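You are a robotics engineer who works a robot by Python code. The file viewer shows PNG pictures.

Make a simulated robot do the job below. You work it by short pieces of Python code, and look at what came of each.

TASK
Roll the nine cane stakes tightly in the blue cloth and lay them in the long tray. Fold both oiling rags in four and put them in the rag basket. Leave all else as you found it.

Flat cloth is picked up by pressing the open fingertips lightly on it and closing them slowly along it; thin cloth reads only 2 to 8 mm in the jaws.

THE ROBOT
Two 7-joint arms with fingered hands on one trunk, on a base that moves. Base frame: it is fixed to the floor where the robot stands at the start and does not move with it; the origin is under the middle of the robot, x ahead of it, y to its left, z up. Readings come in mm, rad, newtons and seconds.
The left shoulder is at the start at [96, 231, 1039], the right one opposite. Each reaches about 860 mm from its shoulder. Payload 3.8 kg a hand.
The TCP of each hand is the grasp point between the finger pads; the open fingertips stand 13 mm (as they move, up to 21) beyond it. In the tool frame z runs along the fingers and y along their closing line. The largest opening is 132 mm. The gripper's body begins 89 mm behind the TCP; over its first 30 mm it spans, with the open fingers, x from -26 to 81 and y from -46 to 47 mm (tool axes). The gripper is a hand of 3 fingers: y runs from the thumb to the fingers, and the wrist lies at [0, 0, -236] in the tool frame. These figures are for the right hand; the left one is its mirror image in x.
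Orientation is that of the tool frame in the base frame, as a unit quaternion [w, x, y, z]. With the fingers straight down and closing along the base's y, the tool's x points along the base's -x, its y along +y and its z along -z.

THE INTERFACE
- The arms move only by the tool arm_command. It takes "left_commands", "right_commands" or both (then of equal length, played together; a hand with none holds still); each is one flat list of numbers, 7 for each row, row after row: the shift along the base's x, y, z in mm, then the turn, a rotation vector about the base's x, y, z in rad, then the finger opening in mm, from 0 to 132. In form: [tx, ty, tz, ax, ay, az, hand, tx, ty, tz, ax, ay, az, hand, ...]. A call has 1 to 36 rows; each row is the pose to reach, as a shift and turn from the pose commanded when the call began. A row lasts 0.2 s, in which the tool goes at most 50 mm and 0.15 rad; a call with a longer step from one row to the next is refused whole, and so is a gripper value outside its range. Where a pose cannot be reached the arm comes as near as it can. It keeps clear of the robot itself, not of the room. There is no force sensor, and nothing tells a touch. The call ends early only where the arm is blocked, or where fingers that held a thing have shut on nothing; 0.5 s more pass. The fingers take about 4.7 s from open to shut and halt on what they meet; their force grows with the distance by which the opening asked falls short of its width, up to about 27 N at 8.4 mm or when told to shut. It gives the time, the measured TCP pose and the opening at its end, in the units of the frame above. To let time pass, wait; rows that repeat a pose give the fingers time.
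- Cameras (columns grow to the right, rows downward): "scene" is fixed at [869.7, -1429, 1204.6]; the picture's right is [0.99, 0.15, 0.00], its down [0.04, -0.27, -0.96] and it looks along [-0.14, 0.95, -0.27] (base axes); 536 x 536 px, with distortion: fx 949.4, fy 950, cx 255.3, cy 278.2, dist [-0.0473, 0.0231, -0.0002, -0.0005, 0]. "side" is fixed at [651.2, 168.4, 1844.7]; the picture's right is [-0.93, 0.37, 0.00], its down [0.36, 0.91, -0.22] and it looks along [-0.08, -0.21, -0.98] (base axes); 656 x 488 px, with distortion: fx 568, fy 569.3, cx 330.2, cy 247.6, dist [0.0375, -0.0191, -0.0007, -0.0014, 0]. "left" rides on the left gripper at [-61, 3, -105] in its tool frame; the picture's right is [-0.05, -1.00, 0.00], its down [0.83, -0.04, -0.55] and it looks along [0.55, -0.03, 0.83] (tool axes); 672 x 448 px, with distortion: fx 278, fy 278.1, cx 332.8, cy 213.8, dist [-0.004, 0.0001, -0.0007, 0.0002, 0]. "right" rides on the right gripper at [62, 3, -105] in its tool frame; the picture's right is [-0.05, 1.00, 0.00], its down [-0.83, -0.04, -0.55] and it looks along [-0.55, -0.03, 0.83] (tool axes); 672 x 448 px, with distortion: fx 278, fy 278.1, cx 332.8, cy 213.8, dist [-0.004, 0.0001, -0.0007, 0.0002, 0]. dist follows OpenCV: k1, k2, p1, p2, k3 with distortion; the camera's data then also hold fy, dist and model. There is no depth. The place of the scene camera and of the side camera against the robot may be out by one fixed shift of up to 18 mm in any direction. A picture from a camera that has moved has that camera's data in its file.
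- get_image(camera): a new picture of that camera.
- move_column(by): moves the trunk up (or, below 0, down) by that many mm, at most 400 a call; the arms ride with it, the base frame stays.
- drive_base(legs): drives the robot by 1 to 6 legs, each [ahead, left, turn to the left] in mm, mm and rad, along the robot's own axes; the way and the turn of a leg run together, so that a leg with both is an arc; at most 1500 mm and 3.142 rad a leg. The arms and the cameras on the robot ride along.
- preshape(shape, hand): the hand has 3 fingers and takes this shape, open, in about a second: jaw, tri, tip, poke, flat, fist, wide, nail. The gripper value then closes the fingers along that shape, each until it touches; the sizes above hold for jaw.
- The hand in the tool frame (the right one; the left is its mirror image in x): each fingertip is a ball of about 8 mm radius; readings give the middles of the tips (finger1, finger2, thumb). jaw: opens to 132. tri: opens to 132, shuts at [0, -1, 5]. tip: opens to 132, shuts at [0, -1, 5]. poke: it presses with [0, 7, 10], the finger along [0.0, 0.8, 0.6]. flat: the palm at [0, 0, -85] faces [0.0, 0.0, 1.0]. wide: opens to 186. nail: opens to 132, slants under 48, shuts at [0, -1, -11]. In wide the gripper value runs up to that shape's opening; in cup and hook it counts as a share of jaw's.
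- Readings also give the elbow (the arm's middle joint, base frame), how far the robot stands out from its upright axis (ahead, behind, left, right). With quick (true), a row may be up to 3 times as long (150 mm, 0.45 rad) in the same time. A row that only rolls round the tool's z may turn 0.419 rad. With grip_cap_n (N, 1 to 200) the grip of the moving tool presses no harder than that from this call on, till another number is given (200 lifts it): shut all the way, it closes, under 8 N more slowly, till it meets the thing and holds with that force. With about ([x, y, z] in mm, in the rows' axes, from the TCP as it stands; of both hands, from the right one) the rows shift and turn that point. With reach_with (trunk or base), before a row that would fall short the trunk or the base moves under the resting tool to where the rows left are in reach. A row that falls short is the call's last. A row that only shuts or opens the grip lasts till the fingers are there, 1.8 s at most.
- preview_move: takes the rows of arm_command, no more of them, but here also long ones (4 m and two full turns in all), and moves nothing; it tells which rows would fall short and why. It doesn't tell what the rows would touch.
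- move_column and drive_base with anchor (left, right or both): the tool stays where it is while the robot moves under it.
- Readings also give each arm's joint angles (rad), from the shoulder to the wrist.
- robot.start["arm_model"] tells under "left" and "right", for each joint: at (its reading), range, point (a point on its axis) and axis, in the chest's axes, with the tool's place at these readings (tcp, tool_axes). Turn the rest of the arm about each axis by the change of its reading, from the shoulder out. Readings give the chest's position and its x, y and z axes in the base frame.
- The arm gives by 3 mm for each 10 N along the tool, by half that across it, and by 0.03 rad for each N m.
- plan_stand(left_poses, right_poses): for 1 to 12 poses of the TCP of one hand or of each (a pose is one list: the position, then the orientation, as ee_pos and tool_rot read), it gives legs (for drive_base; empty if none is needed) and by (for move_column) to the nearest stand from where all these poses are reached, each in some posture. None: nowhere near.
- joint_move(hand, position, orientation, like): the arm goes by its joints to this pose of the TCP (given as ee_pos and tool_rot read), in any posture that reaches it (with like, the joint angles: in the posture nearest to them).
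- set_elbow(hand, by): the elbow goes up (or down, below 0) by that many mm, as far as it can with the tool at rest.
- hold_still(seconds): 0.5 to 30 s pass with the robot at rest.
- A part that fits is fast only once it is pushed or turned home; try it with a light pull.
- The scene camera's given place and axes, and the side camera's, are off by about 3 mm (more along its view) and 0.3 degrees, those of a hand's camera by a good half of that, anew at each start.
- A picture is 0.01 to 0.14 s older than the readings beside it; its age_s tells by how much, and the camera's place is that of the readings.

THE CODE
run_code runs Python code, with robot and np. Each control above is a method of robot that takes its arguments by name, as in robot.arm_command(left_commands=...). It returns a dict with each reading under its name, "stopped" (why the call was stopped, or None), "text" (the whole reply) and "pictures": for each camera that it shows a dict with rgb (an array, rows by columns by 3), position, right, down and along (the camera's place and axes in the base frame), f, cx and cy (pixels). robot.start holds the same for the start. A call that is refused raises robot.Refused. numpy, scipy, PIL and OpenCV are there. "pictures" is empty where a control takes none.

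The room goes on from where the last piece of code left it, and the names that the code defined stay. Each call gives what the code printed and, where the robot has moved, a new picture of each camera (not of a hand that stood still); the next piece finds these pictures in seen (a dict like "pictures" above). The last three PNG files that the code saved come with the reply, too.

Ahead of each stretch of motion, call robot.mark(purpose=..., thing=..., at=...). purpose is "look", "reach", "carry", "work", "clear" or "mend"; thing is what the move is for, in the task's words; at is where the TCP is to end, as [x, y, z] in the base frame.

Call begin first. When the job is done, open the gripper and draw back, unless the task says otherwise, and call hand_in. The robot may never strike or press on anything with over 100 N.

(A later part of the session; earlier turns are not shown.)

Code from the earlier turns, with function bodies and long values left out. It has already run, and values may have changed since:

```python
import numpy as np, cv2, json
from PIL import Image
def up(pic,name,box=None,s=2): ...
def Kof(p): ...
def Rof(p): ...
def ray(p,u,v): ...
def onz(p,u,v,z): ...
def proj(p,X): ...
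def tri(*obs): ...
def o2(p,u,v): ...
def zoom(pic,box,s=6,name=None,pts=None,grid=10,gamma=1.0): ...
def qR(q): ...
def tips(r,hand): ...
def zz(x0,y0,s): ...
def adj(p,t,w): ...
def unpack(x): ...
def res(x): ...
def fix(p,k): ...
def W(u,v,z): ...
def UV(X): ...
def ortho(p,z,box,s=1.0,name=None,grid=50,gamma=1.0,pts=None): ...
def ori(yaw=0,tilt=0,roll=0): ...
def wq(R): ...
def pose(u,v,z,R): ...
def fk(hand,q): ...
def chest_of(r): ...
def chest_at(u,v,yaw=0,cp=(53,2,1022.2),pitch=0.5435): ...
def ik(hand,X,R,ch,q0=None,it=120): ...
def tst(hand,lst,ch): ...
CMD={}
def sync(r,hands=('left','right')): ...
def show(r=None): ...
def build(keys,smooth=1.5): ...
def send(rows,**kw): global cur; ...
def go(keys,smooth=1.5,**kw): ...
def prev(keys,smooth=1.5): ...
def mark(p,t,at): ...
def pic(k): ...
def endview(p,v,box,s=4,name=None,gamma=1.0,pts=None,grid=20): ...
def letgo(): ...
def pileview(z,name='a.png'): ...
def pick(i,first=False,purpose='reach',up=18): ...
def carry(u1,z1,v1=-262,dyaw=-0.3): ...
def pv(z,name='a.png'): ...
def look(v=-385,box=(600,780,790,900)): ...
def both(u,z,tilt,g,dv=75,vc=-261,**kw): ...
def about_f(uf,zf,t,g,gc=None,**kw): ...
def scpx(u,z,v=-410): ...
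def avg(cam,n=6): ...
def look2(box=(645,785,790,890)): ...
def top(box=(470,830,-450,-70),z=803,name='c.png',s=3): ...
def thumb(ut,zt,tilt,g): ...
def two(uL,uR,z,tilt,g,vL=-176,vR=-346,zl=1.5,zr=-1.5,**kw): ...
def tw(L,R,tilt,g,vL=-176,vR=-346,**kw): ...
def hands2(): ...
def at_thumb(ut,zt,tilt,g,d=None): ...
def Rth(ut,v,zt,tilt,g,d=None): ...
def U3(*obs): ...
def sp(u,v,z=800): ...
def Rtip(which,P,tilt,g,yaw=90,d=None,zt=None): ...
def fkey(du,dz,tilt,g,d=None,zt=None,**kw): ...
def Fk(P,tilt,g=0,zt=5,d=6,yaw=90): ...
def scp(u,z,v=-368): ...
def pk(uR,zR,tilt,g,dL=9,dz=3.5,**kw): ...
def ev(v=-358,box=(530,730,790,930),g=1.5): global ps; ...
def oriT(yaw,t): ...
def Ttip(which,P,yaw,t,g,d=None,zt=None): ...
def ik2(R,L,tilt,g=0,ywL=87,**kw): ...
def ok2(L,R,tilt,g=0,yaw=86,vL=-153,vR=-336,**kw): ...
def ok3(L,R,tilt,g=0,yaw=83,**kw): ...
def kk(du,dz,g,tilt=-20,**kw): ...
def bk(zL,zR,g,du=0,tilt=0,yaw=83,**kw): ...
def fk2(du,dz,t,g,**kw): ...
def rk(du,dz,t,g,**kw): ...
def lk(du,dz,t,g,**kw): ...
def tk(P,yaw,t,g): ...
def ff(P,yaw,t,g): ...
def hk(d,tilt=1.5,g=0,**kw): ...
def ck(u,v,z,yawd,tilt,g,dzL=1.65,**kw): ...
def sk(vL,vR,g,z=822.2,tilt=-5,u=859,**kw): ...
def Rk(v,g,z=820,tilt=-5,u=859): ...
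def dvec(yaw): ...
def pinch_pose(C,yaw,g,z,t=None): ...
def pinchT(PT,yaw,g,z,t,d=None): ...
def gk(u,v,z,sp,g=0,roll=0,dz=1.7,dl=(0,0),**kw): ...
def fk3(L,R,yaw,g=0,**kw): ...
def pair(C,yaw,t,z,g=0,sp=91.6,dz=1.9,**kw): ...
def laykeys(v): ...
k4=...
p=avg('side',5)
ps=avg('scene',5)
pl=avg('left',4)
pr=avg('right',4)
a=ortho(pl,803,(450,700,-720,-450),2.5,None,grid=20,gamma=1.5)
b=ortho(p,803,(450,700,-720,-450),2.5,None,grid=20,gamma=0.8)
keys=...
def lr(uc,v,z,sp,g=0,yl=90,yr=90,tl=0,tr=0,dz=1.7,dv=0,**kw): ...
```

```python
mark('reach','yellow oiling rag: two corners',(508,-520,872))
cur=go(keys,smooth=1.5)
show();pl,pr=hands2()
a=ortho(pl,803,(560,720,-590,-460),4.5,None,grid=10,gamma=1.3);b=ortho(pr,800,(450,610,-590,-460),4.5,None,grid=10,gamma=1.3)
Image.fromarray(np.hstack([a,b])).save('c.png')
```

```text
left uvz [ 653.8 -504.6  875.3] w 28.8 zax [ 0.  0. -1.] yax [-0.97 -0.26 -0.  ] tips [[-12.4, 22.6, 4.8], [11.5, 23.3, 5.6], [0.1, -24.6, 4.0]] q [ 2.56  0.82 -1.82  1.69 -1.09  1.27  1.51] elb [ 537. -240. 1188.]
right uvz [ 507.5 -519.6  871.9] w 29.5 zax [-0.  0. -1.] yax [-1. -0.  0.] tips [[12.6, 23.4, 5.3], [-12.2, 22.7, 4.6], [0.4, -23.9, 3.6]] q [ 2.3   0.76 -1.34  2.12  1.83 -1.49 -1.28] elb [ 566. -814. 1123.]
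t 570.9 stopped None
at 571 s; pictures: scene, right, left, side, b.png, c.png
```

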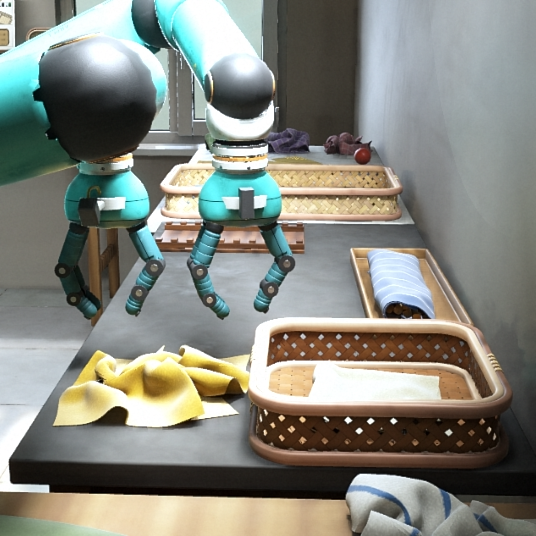

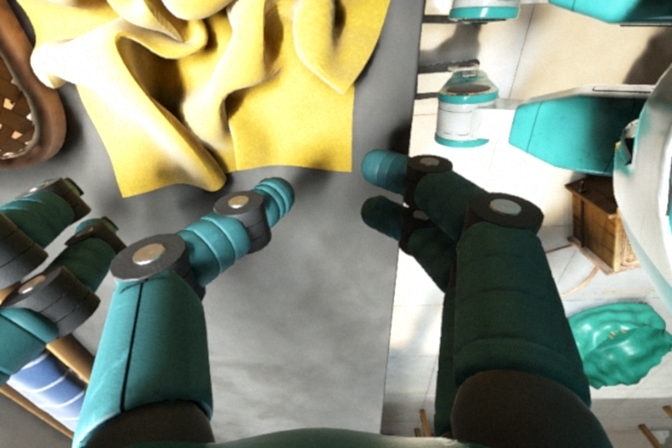

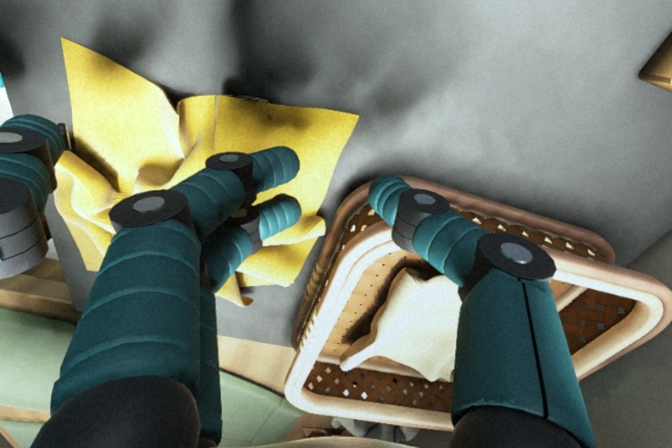

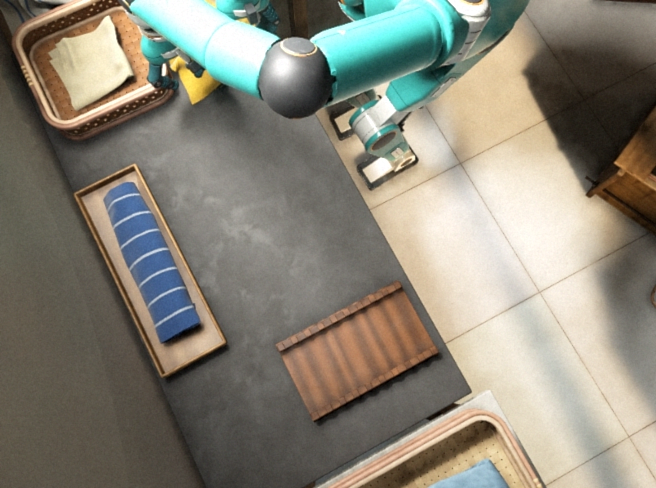

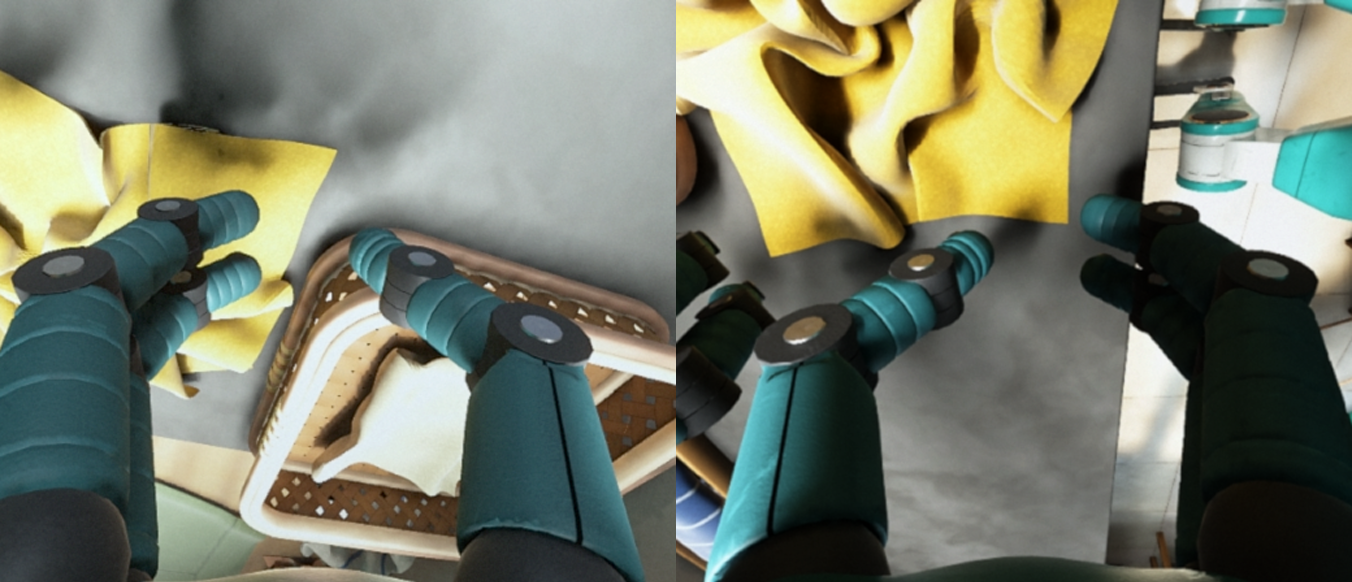

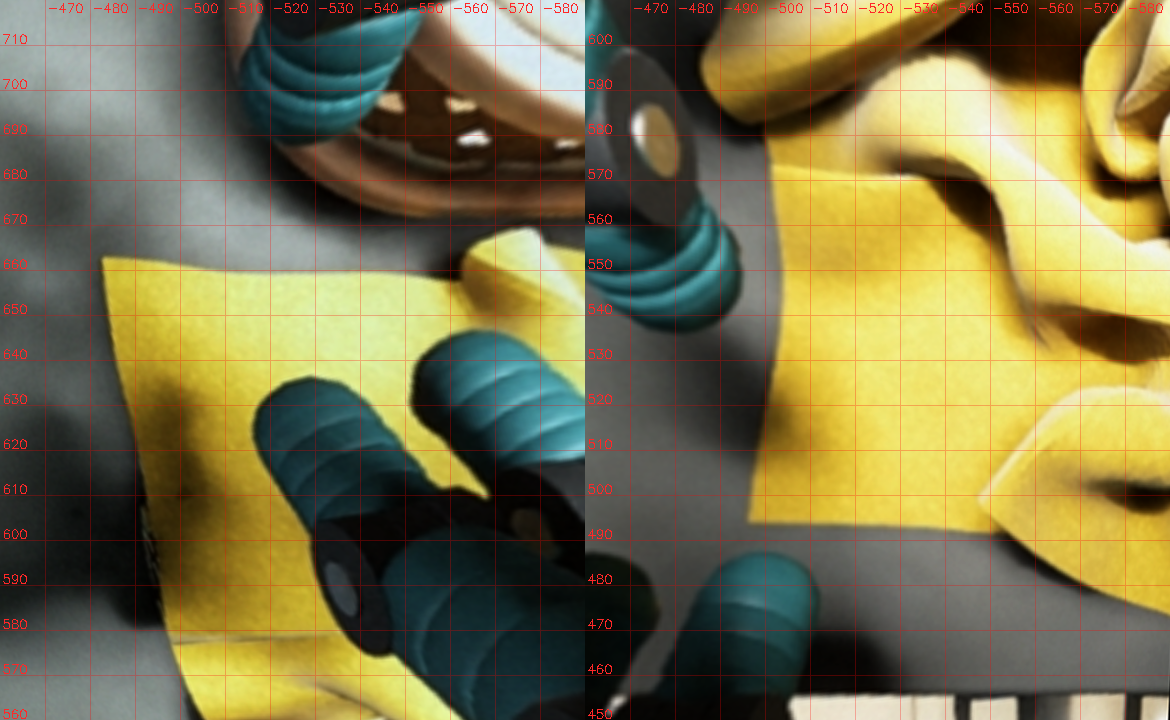

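```python
PT=np.array([668,-499.,0]);PF=np.array([486,-519.,0]);yl=103;yr=90
def Lp(g,z,t=1.7,d=None): return pinchT(PT,yl,g,z,t,d)
def Rp(g,z,t=0.0,d=None):
    sp=(g+17.5) if d is None else 2*d
    return Ttip('t',np.r_[(PF-dvec(yr)*sp)[:2],z],yr,t,g,d=d)
print(Lp(30,807)[0],Rp(30,803)[0])
mark('reach','yellow oiling rag: two corners',Rp(30,803)[0])
keys=[dict(L=Lp(30,830),R=Rp(30,826),n=2),dict(L=Lp(30,814),R=Rp(30,810),n=1.5),dict(L=Lp(30,807),R=Rp(30,803),n=1.8)]
cur=go(keys,smooth=1.0)
show();pl,pr=hands2()
print([UV(x).round(1) for x in tips(cur,'left')],[UV(x).round(1) for x in tips(cur,'right')])
```

```text
(np.float64(644.9930550580116), np.float64(-504.31157176208234), np.float64(811.2932260035756)) (np.float64(509.75), np.float64(-519.0), np.float64(807.0))
left uvz [ 644.6 -504.5  815.5] w 29.9 zax [-0.02 -0.   -1.  ] yax [-0.97 -0.23  0.02] tips [[-12.4, 22.6, 4.8], [11.5, 23.3, 5.6], [0.1, -24.6, 4.0]] q [ 2.47  0.79 -1.87  1.74 -1.16  1.16  1.52] elb [ 551. -244. 1161.]
right uvz [ 509.8 -518.3  812.3] w 31.3 zax [ 0.    0.01 -1.  ] yax [-1. -0. -0.] tips [[12.6, 22.2, 5.4], [-12.2, 22.0, 5.0], [0.4, -23.9, 3.6]] q [ 2.22  0.73 -1.44  2.14  1.68 -1.4  -1.26] elb [ 573. -809. 1093.]
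t 572.8 stopped None
[array([ 619.7, -497.6,  811.3]), array([ 624.5, -521. ,  810.4]), array([ 668.5, -499. ,  810.9])] [array([ 487.6, -530.9,  806.8]), array([ 487.8, -506.1,  807.3]), array([ 533.7, -518.7,  808.8])]
at 573 s; pictures: scene, right, left, side, b.png
```

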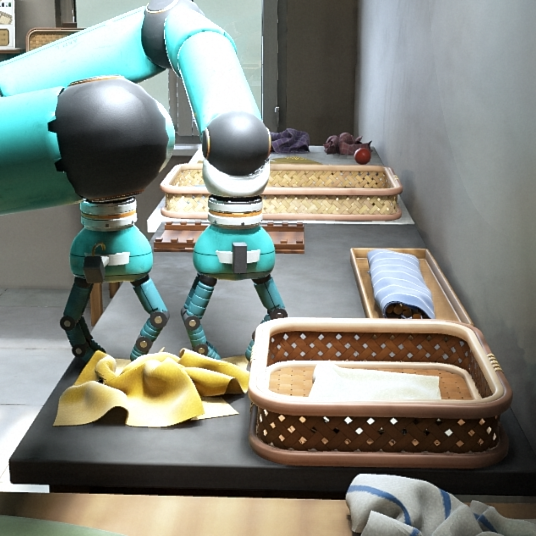

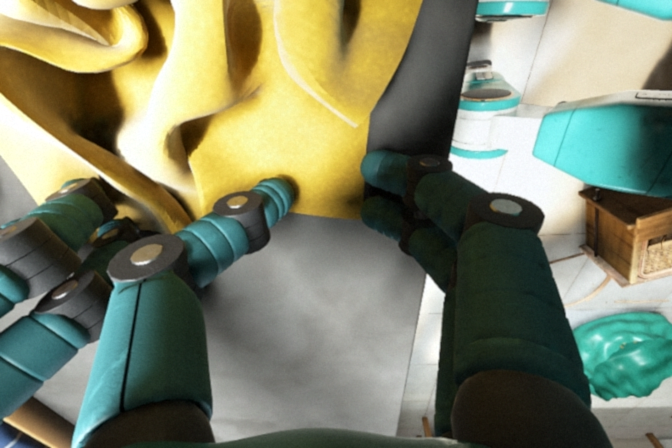

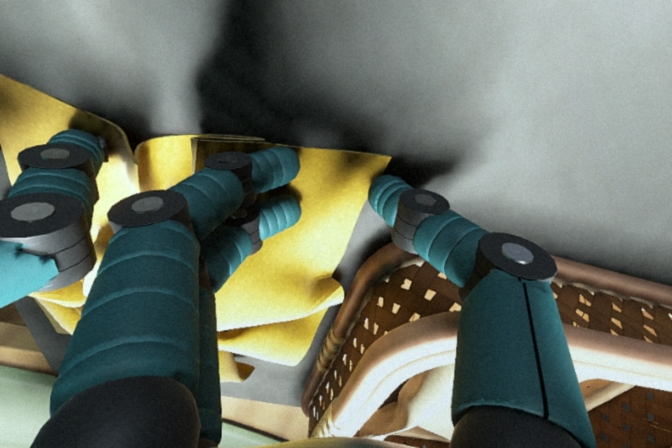

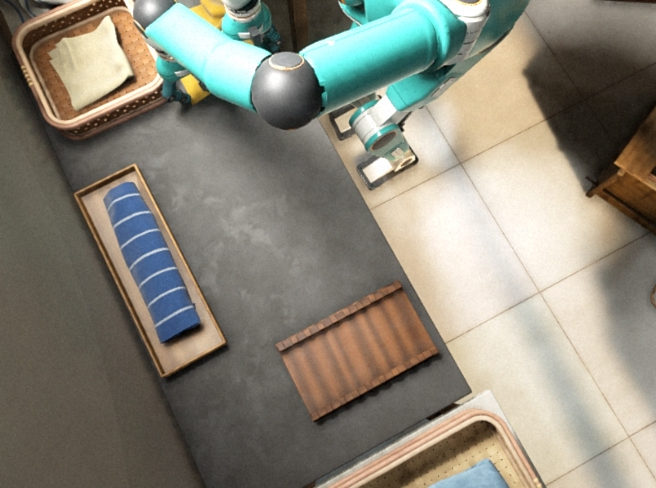

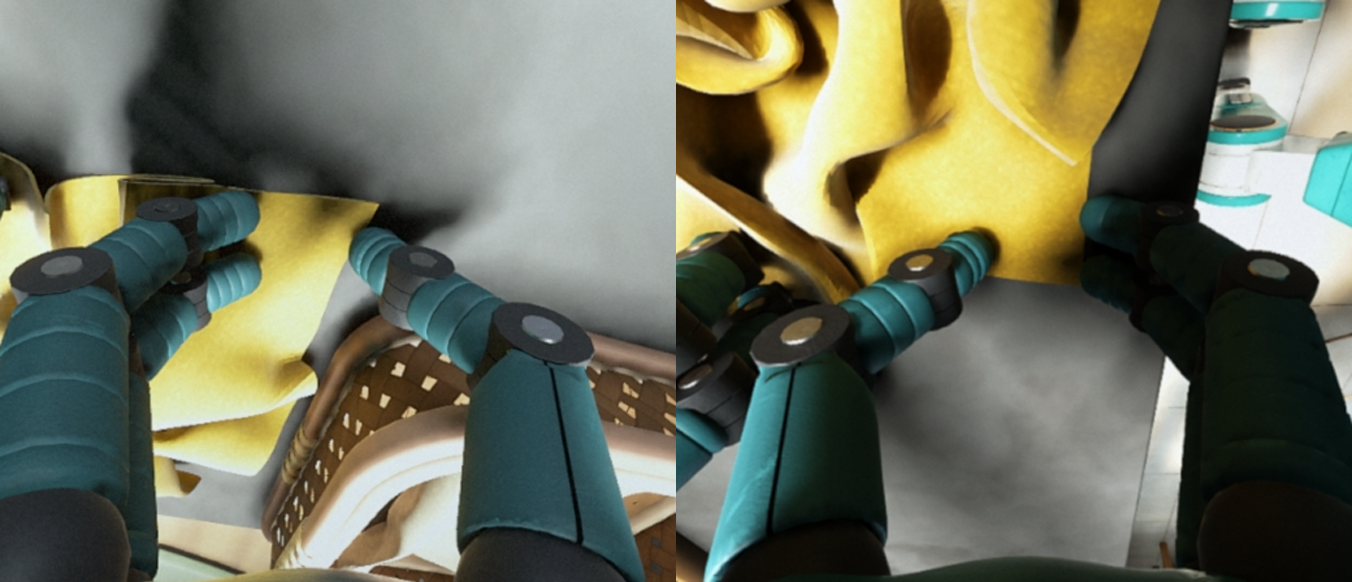

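```python
mark('work','yellow oiling rag: pinch two corners',Rp(11,805)[0])
keys=[dict(L=Lp(11,807.5),R=Rp(11,804.5),n=5.5)]
cur=go(keys,smooth=0.5)
show();pl,pr=hands2()
print([UV(x).round(1) for x in tips(cur,'left')],[UV(x).round(1) for x in tips(cur,'right')])
Image.fromarray(np.hstack([zoom(pl,(250,110,410,250),4,gamma=0.9),zoom(pr,(260,110,420,250),4,gamma=0.7)])).save('c.png')
```

```text
left uvz [ 654.  -502.1  813.6] w 7.2 zax [-0.03 -0.01 -1.  ] yax [-0.97 -0.23  0.03] tips [[-12.1, 8.4, 3.0], [11.9, 7.8, 3.7], [-0.4, -7.2, 3.0]] q [ 2.46  0.78 -1.87  1.7  -1.16  1.17  1.49] elb [ 552. -243. 1157.]
right uvz [ 500.7 -518.5  810.2] w 10.1 zax [ 0.    0.01 -1.  ] yax [-1. -0. -0.] tips [[12.1, 8.1, 3.3], [-12.1, 8.7, 3.2], [-0.2, -7.1, 1.0]] q [ 2.22  0.72 -1.44  2.16  1.68 -1.4  -1.22] elb [ 574. -806. 1092.]
t 574.5 stopped None
[array([ 643. , -492.3,  810.8]), array([ 649.1, -515.5,  810.1]), array([ 660.9, -500.1,  810.4])] [array([ 492.6, -530.6,  806.8]), array([ 492. , -506.4,  807.1]), array([ 507.8, -518.3,  809.2])]
at 575 s; pictures: scene, right, left, side, b.png, c.png
```

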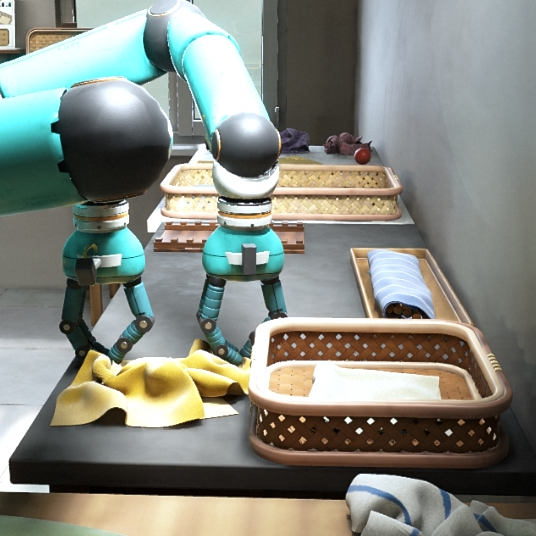

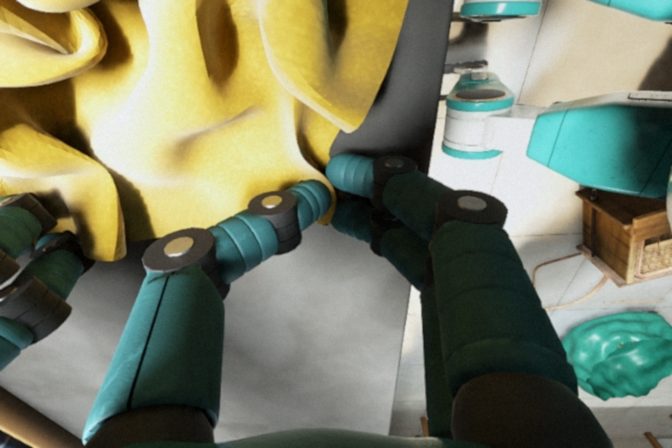

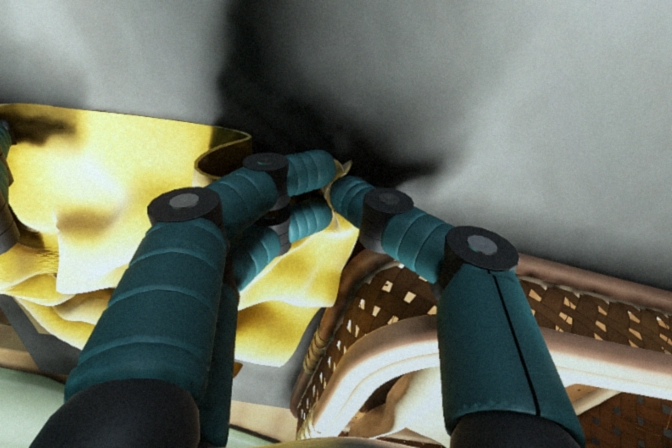

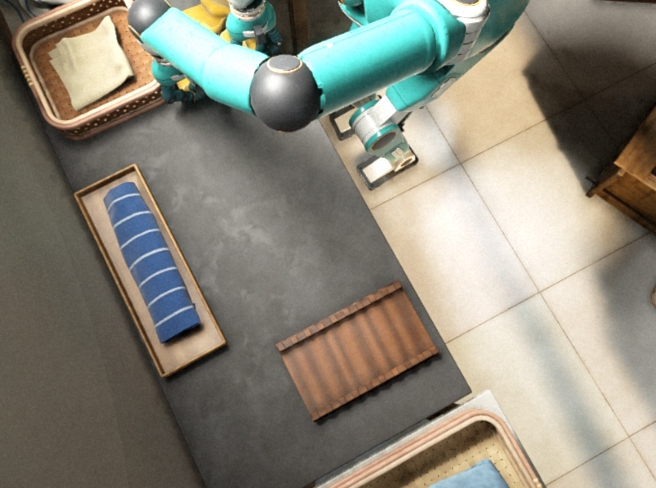

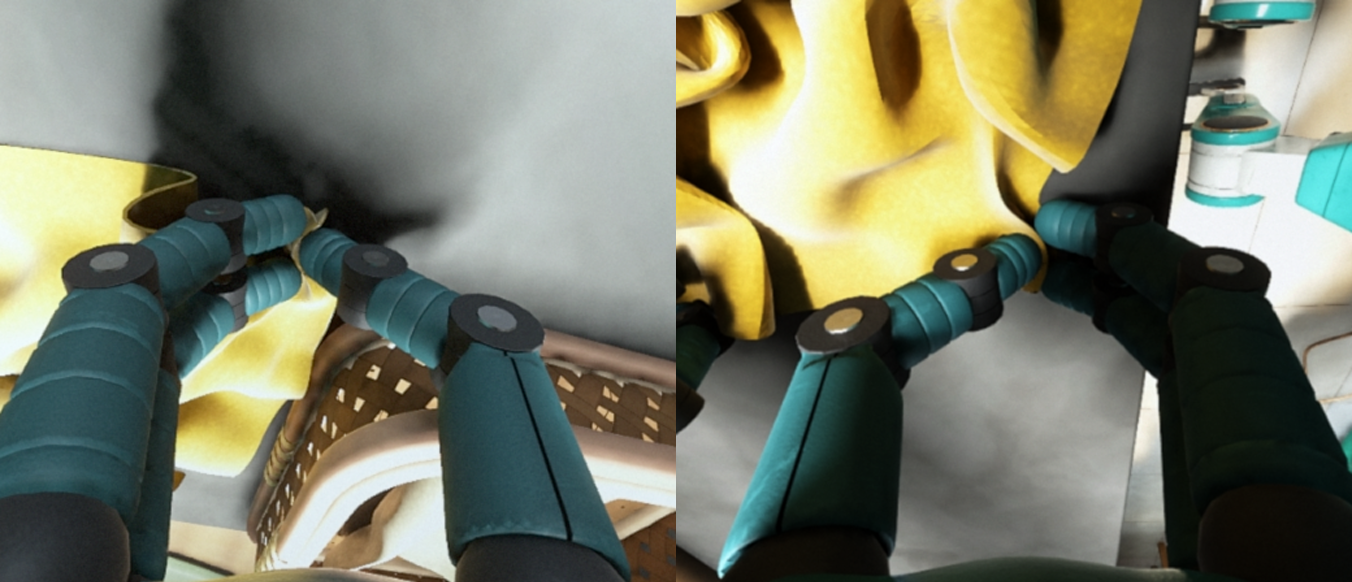

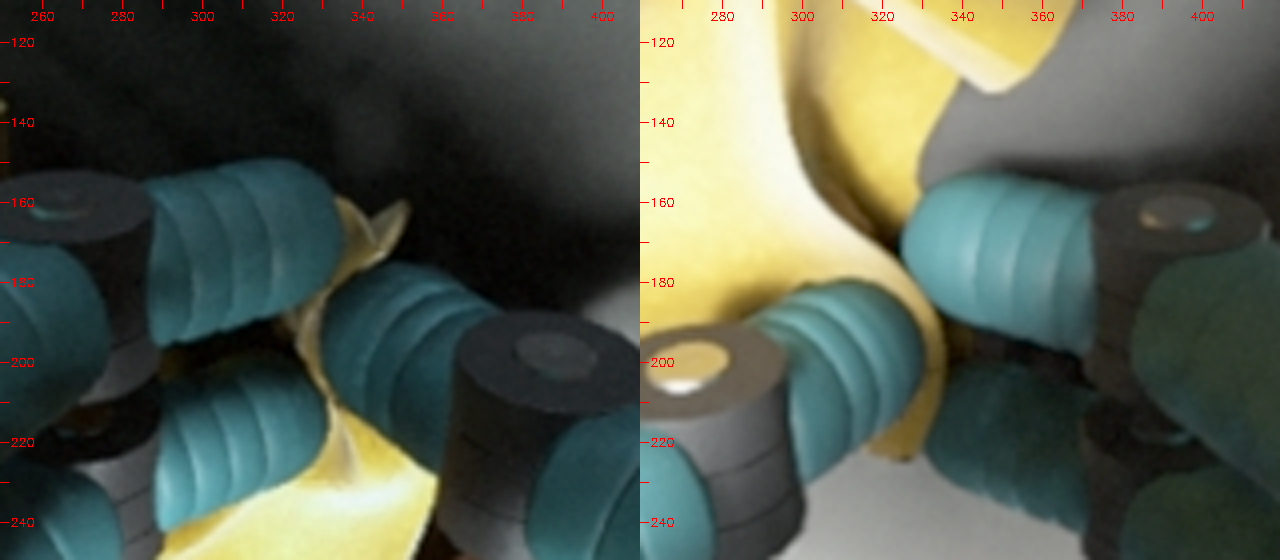

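```python
pL=UV(CMD['left'][0]);pR=UV(CMD['right'][0]);print(pL,pR)
keys=[dict(L=(tuple(pL+[0,0,0.5]),None,0),R=(tuple(pR+[0,0,0.5]),None,0),n=2),
      dict(L=(tuple(pL+[0,0,2]),None,0),R=(tuple(pR+[0,0,2]),None,0),n=2)]
cur=go(keys,smooth=0.3,grip_cap_n=16);show()
mark('work','yellow oiling rag: lift by two corners',(502,-505,850))
keys=[dict(L=((653,-499,826),None,0),R=((501,-516,823),None,0),n=1.8),
      dict(L=((656,-490,853),oriT(99,0),0),R=((502,-503,850),None,0),n=1.8)]
cur=go(keys,smooth=1.0)
show();pl,pr=hands2()
```

```text
[ 654.25364484 -502.17359615  812.07505532] [ 500.25 -519.    808.5 ]
left uvz [ 653.8 -502.6  816.3] w 0.0 zax [-0.03 -0.01 -1.  ] yax [-0.97 -0.23  0.03] tips [[-12.0, 5.7, 6.4], [12.1, 6.3, 5.7], [-0.2, -4.5, 4.7]] q [ 2.46  0.79 -1.87  1.7  -1.15  1.17  1.49] elb [ 551. -243. 1158.]
right uvz [ 499.5 -518.4  811.5] w 2.9 zax [-0.    0.01 -1.  ] yax [-1. -0.  0.] tips [[12.6, 5.8, 4.1], [-11.7, 5.8, 3.7], [-0.6, -6.1, 1.3]] q [ 2.22  0.72 -1.44  2.17  1.68 -1.4  -1.22] elb [ 573. -806. 1093.]
t 576.8 stopped None
left uvz [ 655.6 -489.8  853.8] w 0.0 zax [ 0.  0. -1.] yax [-0.99 -0.16 -0.  ] tips [[-12.0, 5.7, 6.4], [12.1, 6.3, 5.7], [-0.2, -4.5, 4.7]] q [ 2.51  0.85 -1.84  1.73 -1.14  1.23  1.41] elb [ 540. -228. 1176.]
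right uvz [ 501.4 -502.8  850. ] w 1.8 zax [-0.    0.01 -1.  ] yax [-1. -0.  0.] tips [[11.8, 5.2, 4.2], [-11.9, 5.6, 4.7], [-0.6, -5.3, 2.1]] q [ 2.28  0.7  -1.38  2.1   1.78 -1.46 -1.24] elb [ 571. -794. 1113.]
t 578.3 stopped None
at 578 s; pictures: scene, right, left, side, b.png
```

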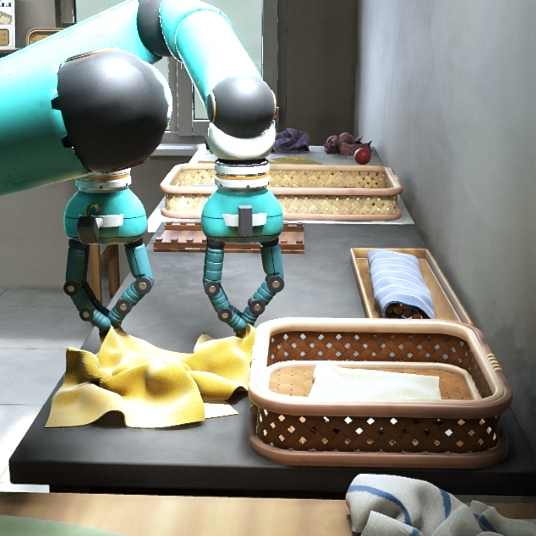

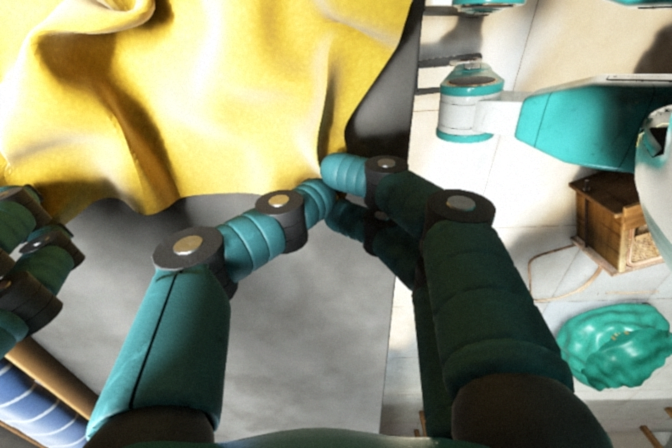

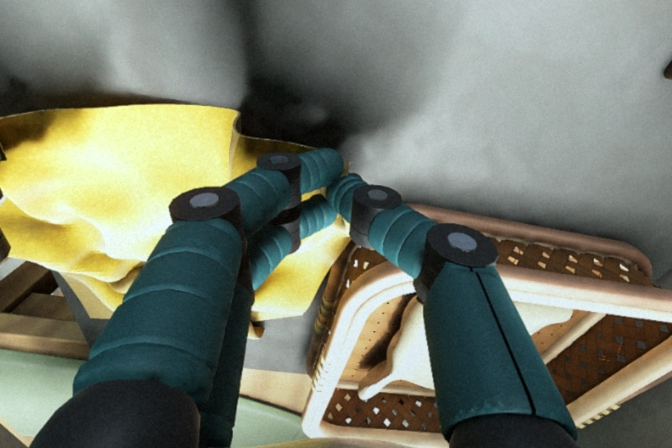

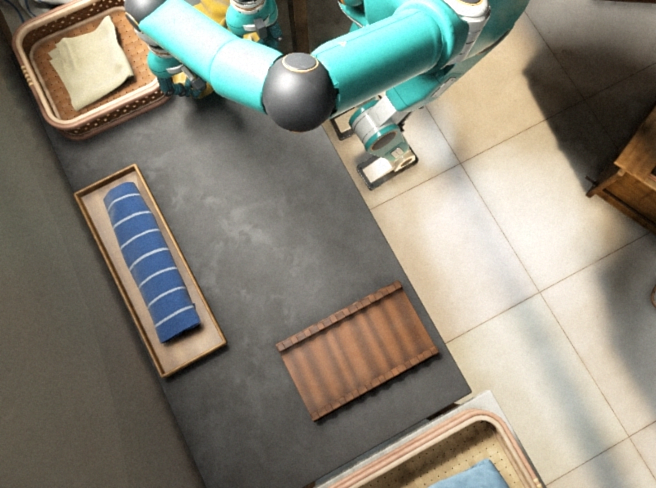

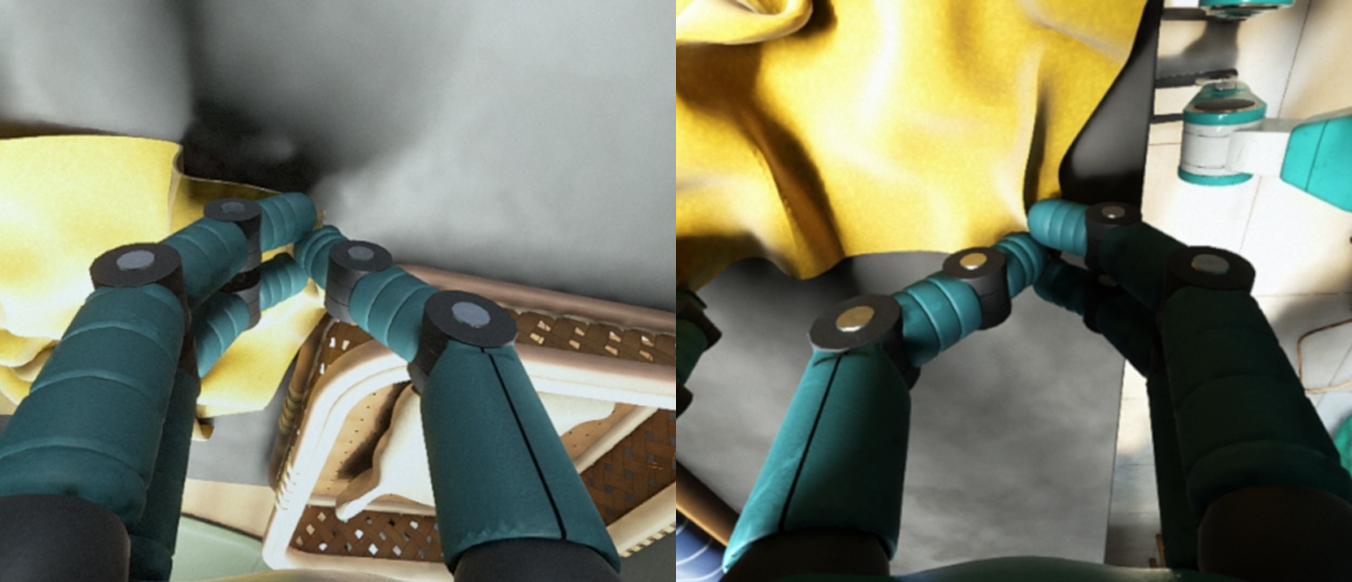

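```python
keys=[lr(590,-465,915,165,yl=94,n=2.5),lr(608,-410,1010,182,n=3),lr(620,-350,1085,192,n=3),lr(622,-305,1108,195,n=2.5)]
mark('work','yellow oiling rag: hang it open',(524,-305,1106))
cur=go(keys,smooth=1.5)
show();pl,pr=hands2();ps=avg('scene',4);endview(ps,-315,(450,800,790,1150),3,'a.png',grid=20,gamma=1.0)
```

```text
left uvz [ 719.  -305.1 1110. ] w 0.0 zax [-0.  0. -1.] yax [-1. -0.  0.] tips [[-12.0, 4.4, 5.3], [12.1, 6.3, 5.7], [-0.2, -4.5, 4.7]] q [ 2.74  1.09 -1.72  1.13 -1.04  1.91  0.62] elb [ 480. -166. 1233.]
right uvz [ 525.  -304.7 1106.6] w 1.8 zax [ 0.  0. -1.] yax [-1. -0. -0.] tips [[11.8, 5.2, 4.2], [-11.9, 5.6, 4.7], [-0.6, -5.3, 2.1]] q [ 2.84  0.02 -1.18  0.63  2.02 -1.96 -1.78] elb [ 445. -564. 1218.]
t 581.3 stopped None
at 583 s; pictures: scene, right, left, side, b.png, a.png
```

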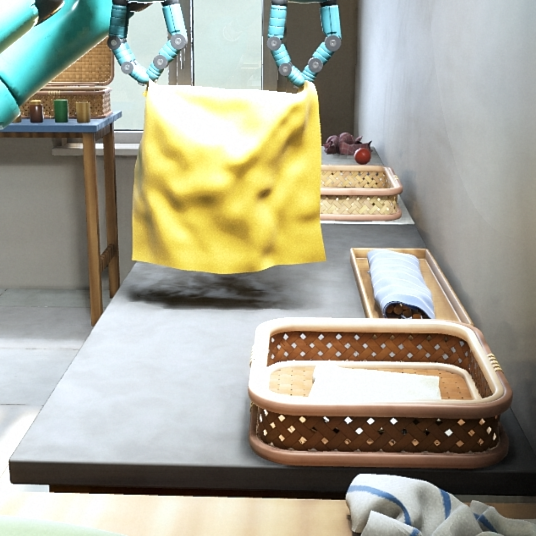

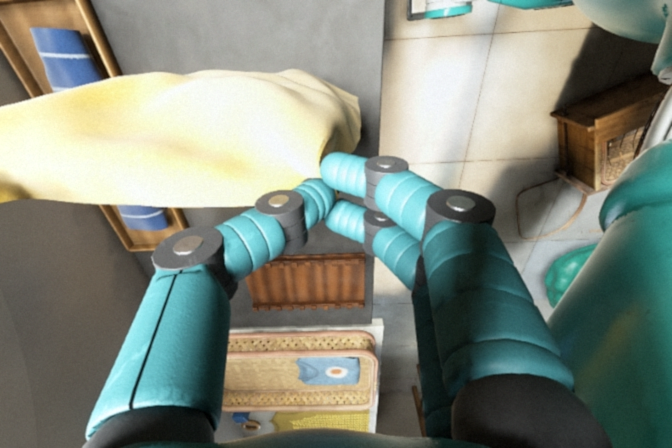

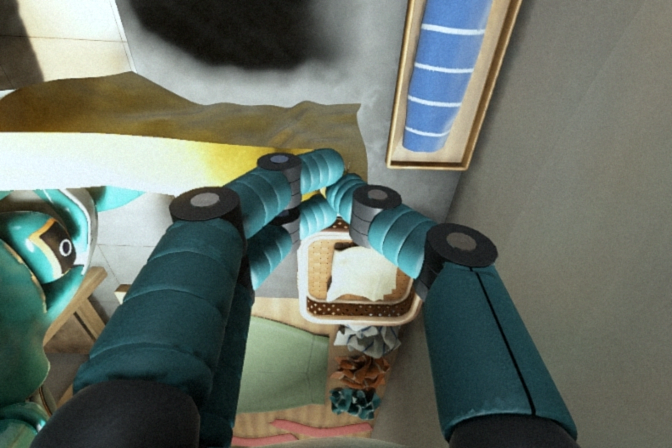

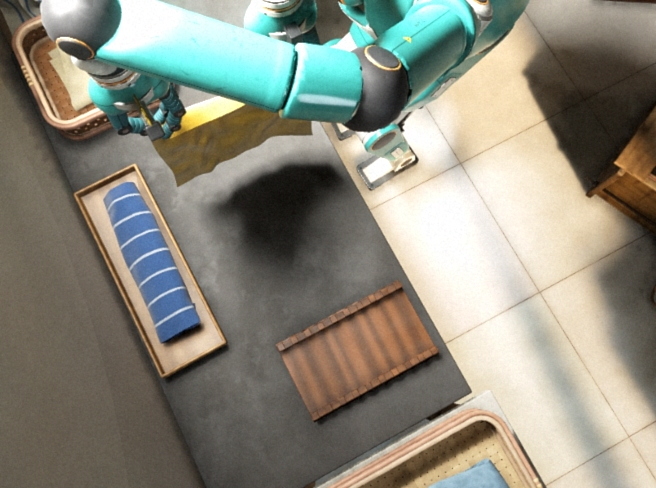

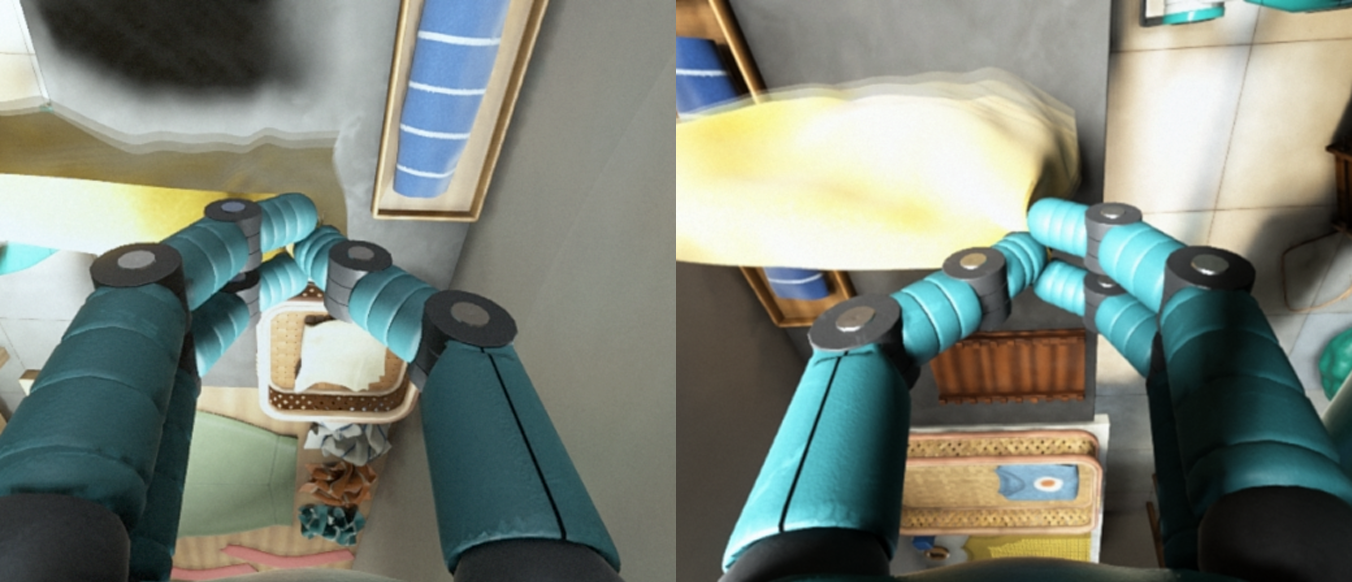

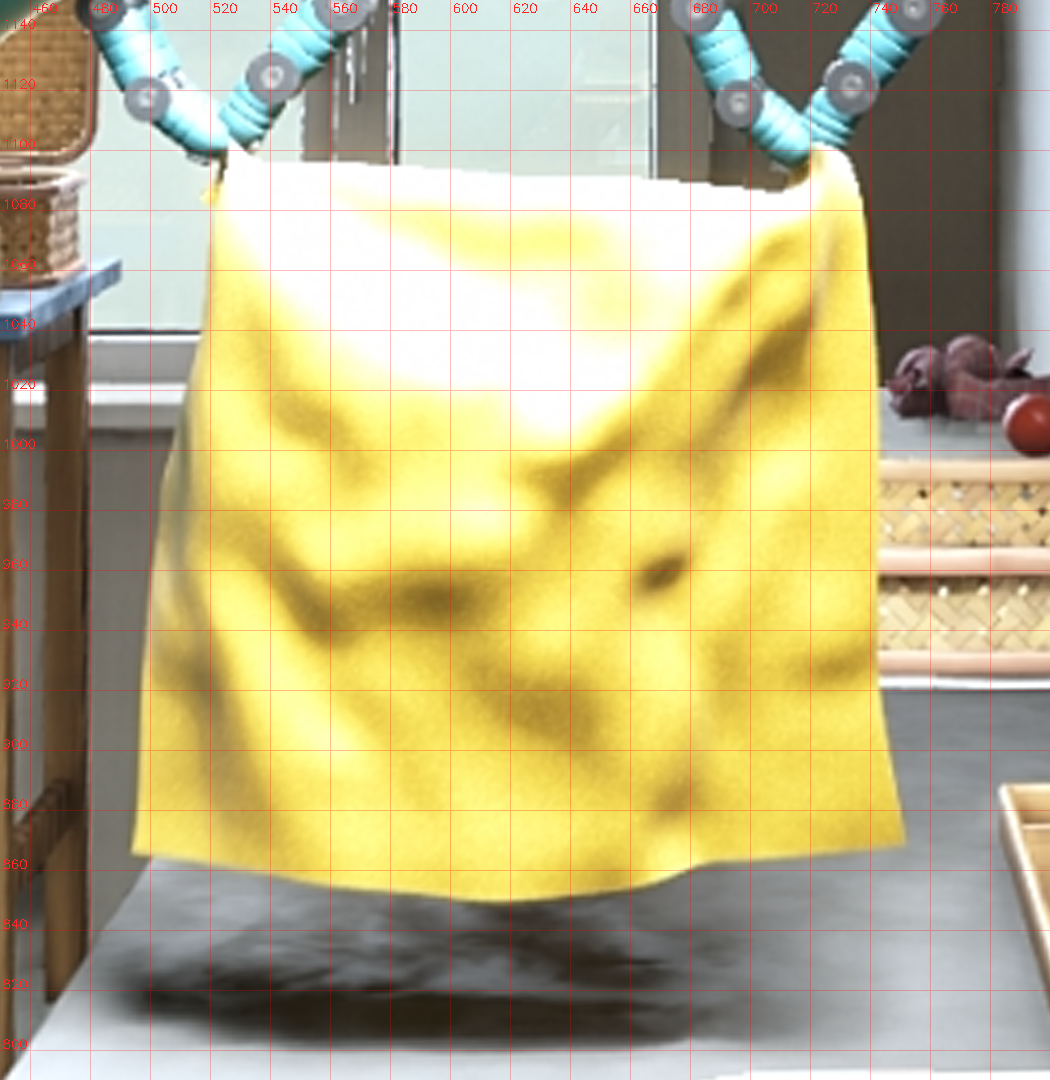

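```python
p=pic('side');ps=pic('scene');pl=pic('left');pr=pic('right')
zoom(p,(140,80,340,200),5,'c.png',gamma=0.6)
zoom(ps,(110,60,350,290),4,'a.png')
Image.fromarray(np.hstack([zoom(pl,(230,110,400,250),4,gamma=0.9),zoom(pr,(240,110,410,250),4,gamma=1.2)])).save('b.png')
```

```text
at 584 s; pictures: c.png, a.png, b.png
```

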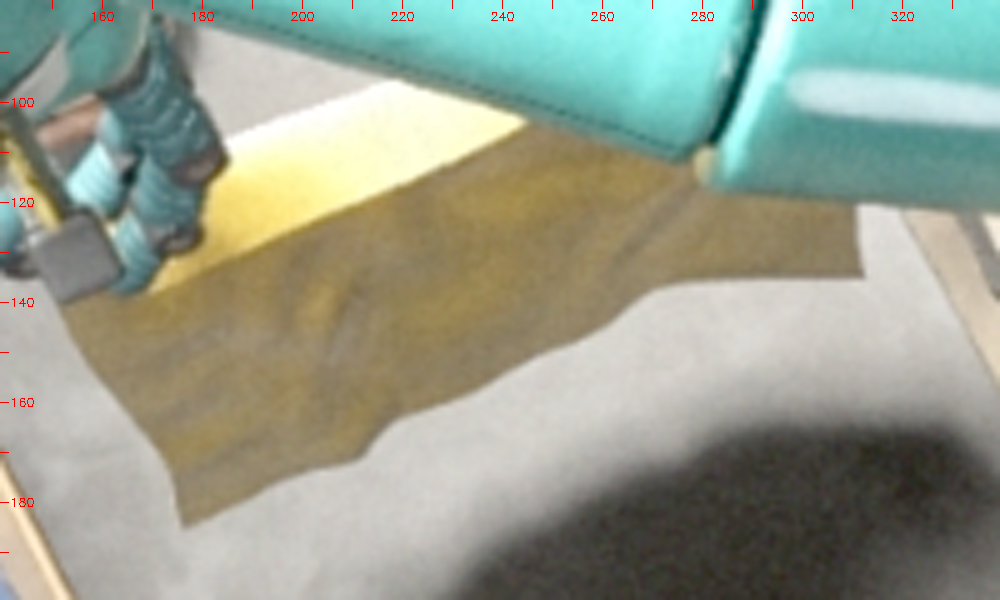

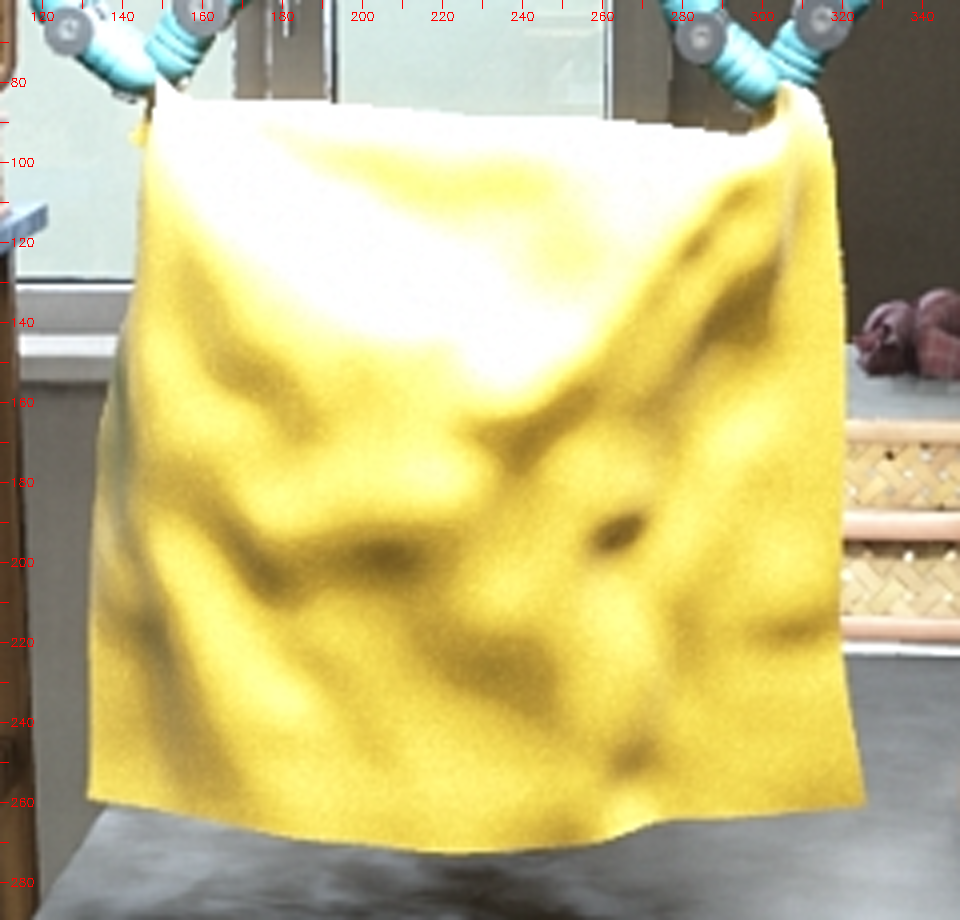

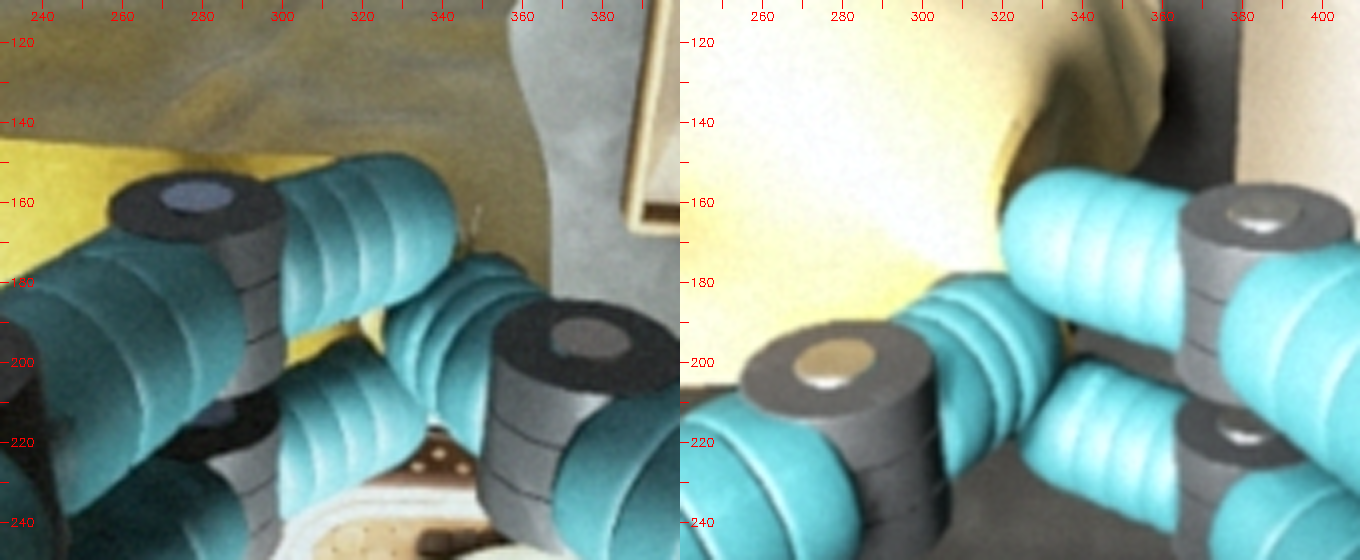

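```python
print('far',U3((p,176,184.5),(ps,325.5,260.5)),'near',U3((p,312,135),(ps,131,259)))
for px in [(210,171),(230,160),(250,150),(270,138),(290,135)]: print(px,UV(onz(p,*px,865)).round(0))
for px in [(170,138),(200,126),(243,104)]: print('top edge',px,UV(onz(p,*px,1092)).round(0))
```

```text
far (array([ 752. , -323. ,  872.7]), [0.5, 0.5]) near (array([ 494. , -298.2,  864.7]), [1.1, 1.1])
(210, 171) [ 689. -321.  865.]
(230, 160) [ 648. -324.  865.]
(250, 150) [ 608. -324.  865.]
(270, 138) [ 566. -328.  865.]
(290, 135) [ 531. -316.  865.]
top edge (170, 138) [ 712. -293. 1092.]
top edge (200, 126) [ 668. -290. 1092.]
top edge (243, 104) [ 600. -292. 1092.]
at 584 s; pictures: none, as the robot has not moved
```

```python
S=195.5
mark('work','yellow oiling rag: lay the lower half flat',(524,-455,925))
keys=[lr(622,-303,1072,S,n=1.8),lr(622,-312,1046,S,n=1.3),lr(622,-345,1026,S,n=1.5),lr(622,-400,980,S,n=2.6),lr(622,-452,926,S,n=3)]
cur=go(keys,smooth=1.5)
show();pl,pr=hands2();top((460,790,-520,-280),803,s=3.3)
```

```text
left uvz [ 719.7 -451.8  927.6] w 0.0 zax [ 0.  0. -1.] yax [-1. -0. -0.] tips [[-12.0, 4.4, 5.3], [12.1, 6.3, 5.7], [-0.2, -4.5, 4.7]] q [ 2.54  0.88 -1.77  1.44 -1.07  1.46  0.99] elb [ 534. -219. 1184.]
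right uvz [ 524.1 -452.4  924.1] w 1.8 zax [ 0.    0.01 -1.  ] yax [-1. -0. -0.] tips [[11.8, 5.2, 4.2], [-11.9, 5.6, 4.7], [-0.6, -5.3, 2.1]] q [ 2.42  0.59 -1.3   1.83  1.93 -1.57 -1.36] elb [ 561. -750. 1150.]
t 586.6 stopped None
at 587 s; pictures: scene, right, left, side, b.png, c.png
```

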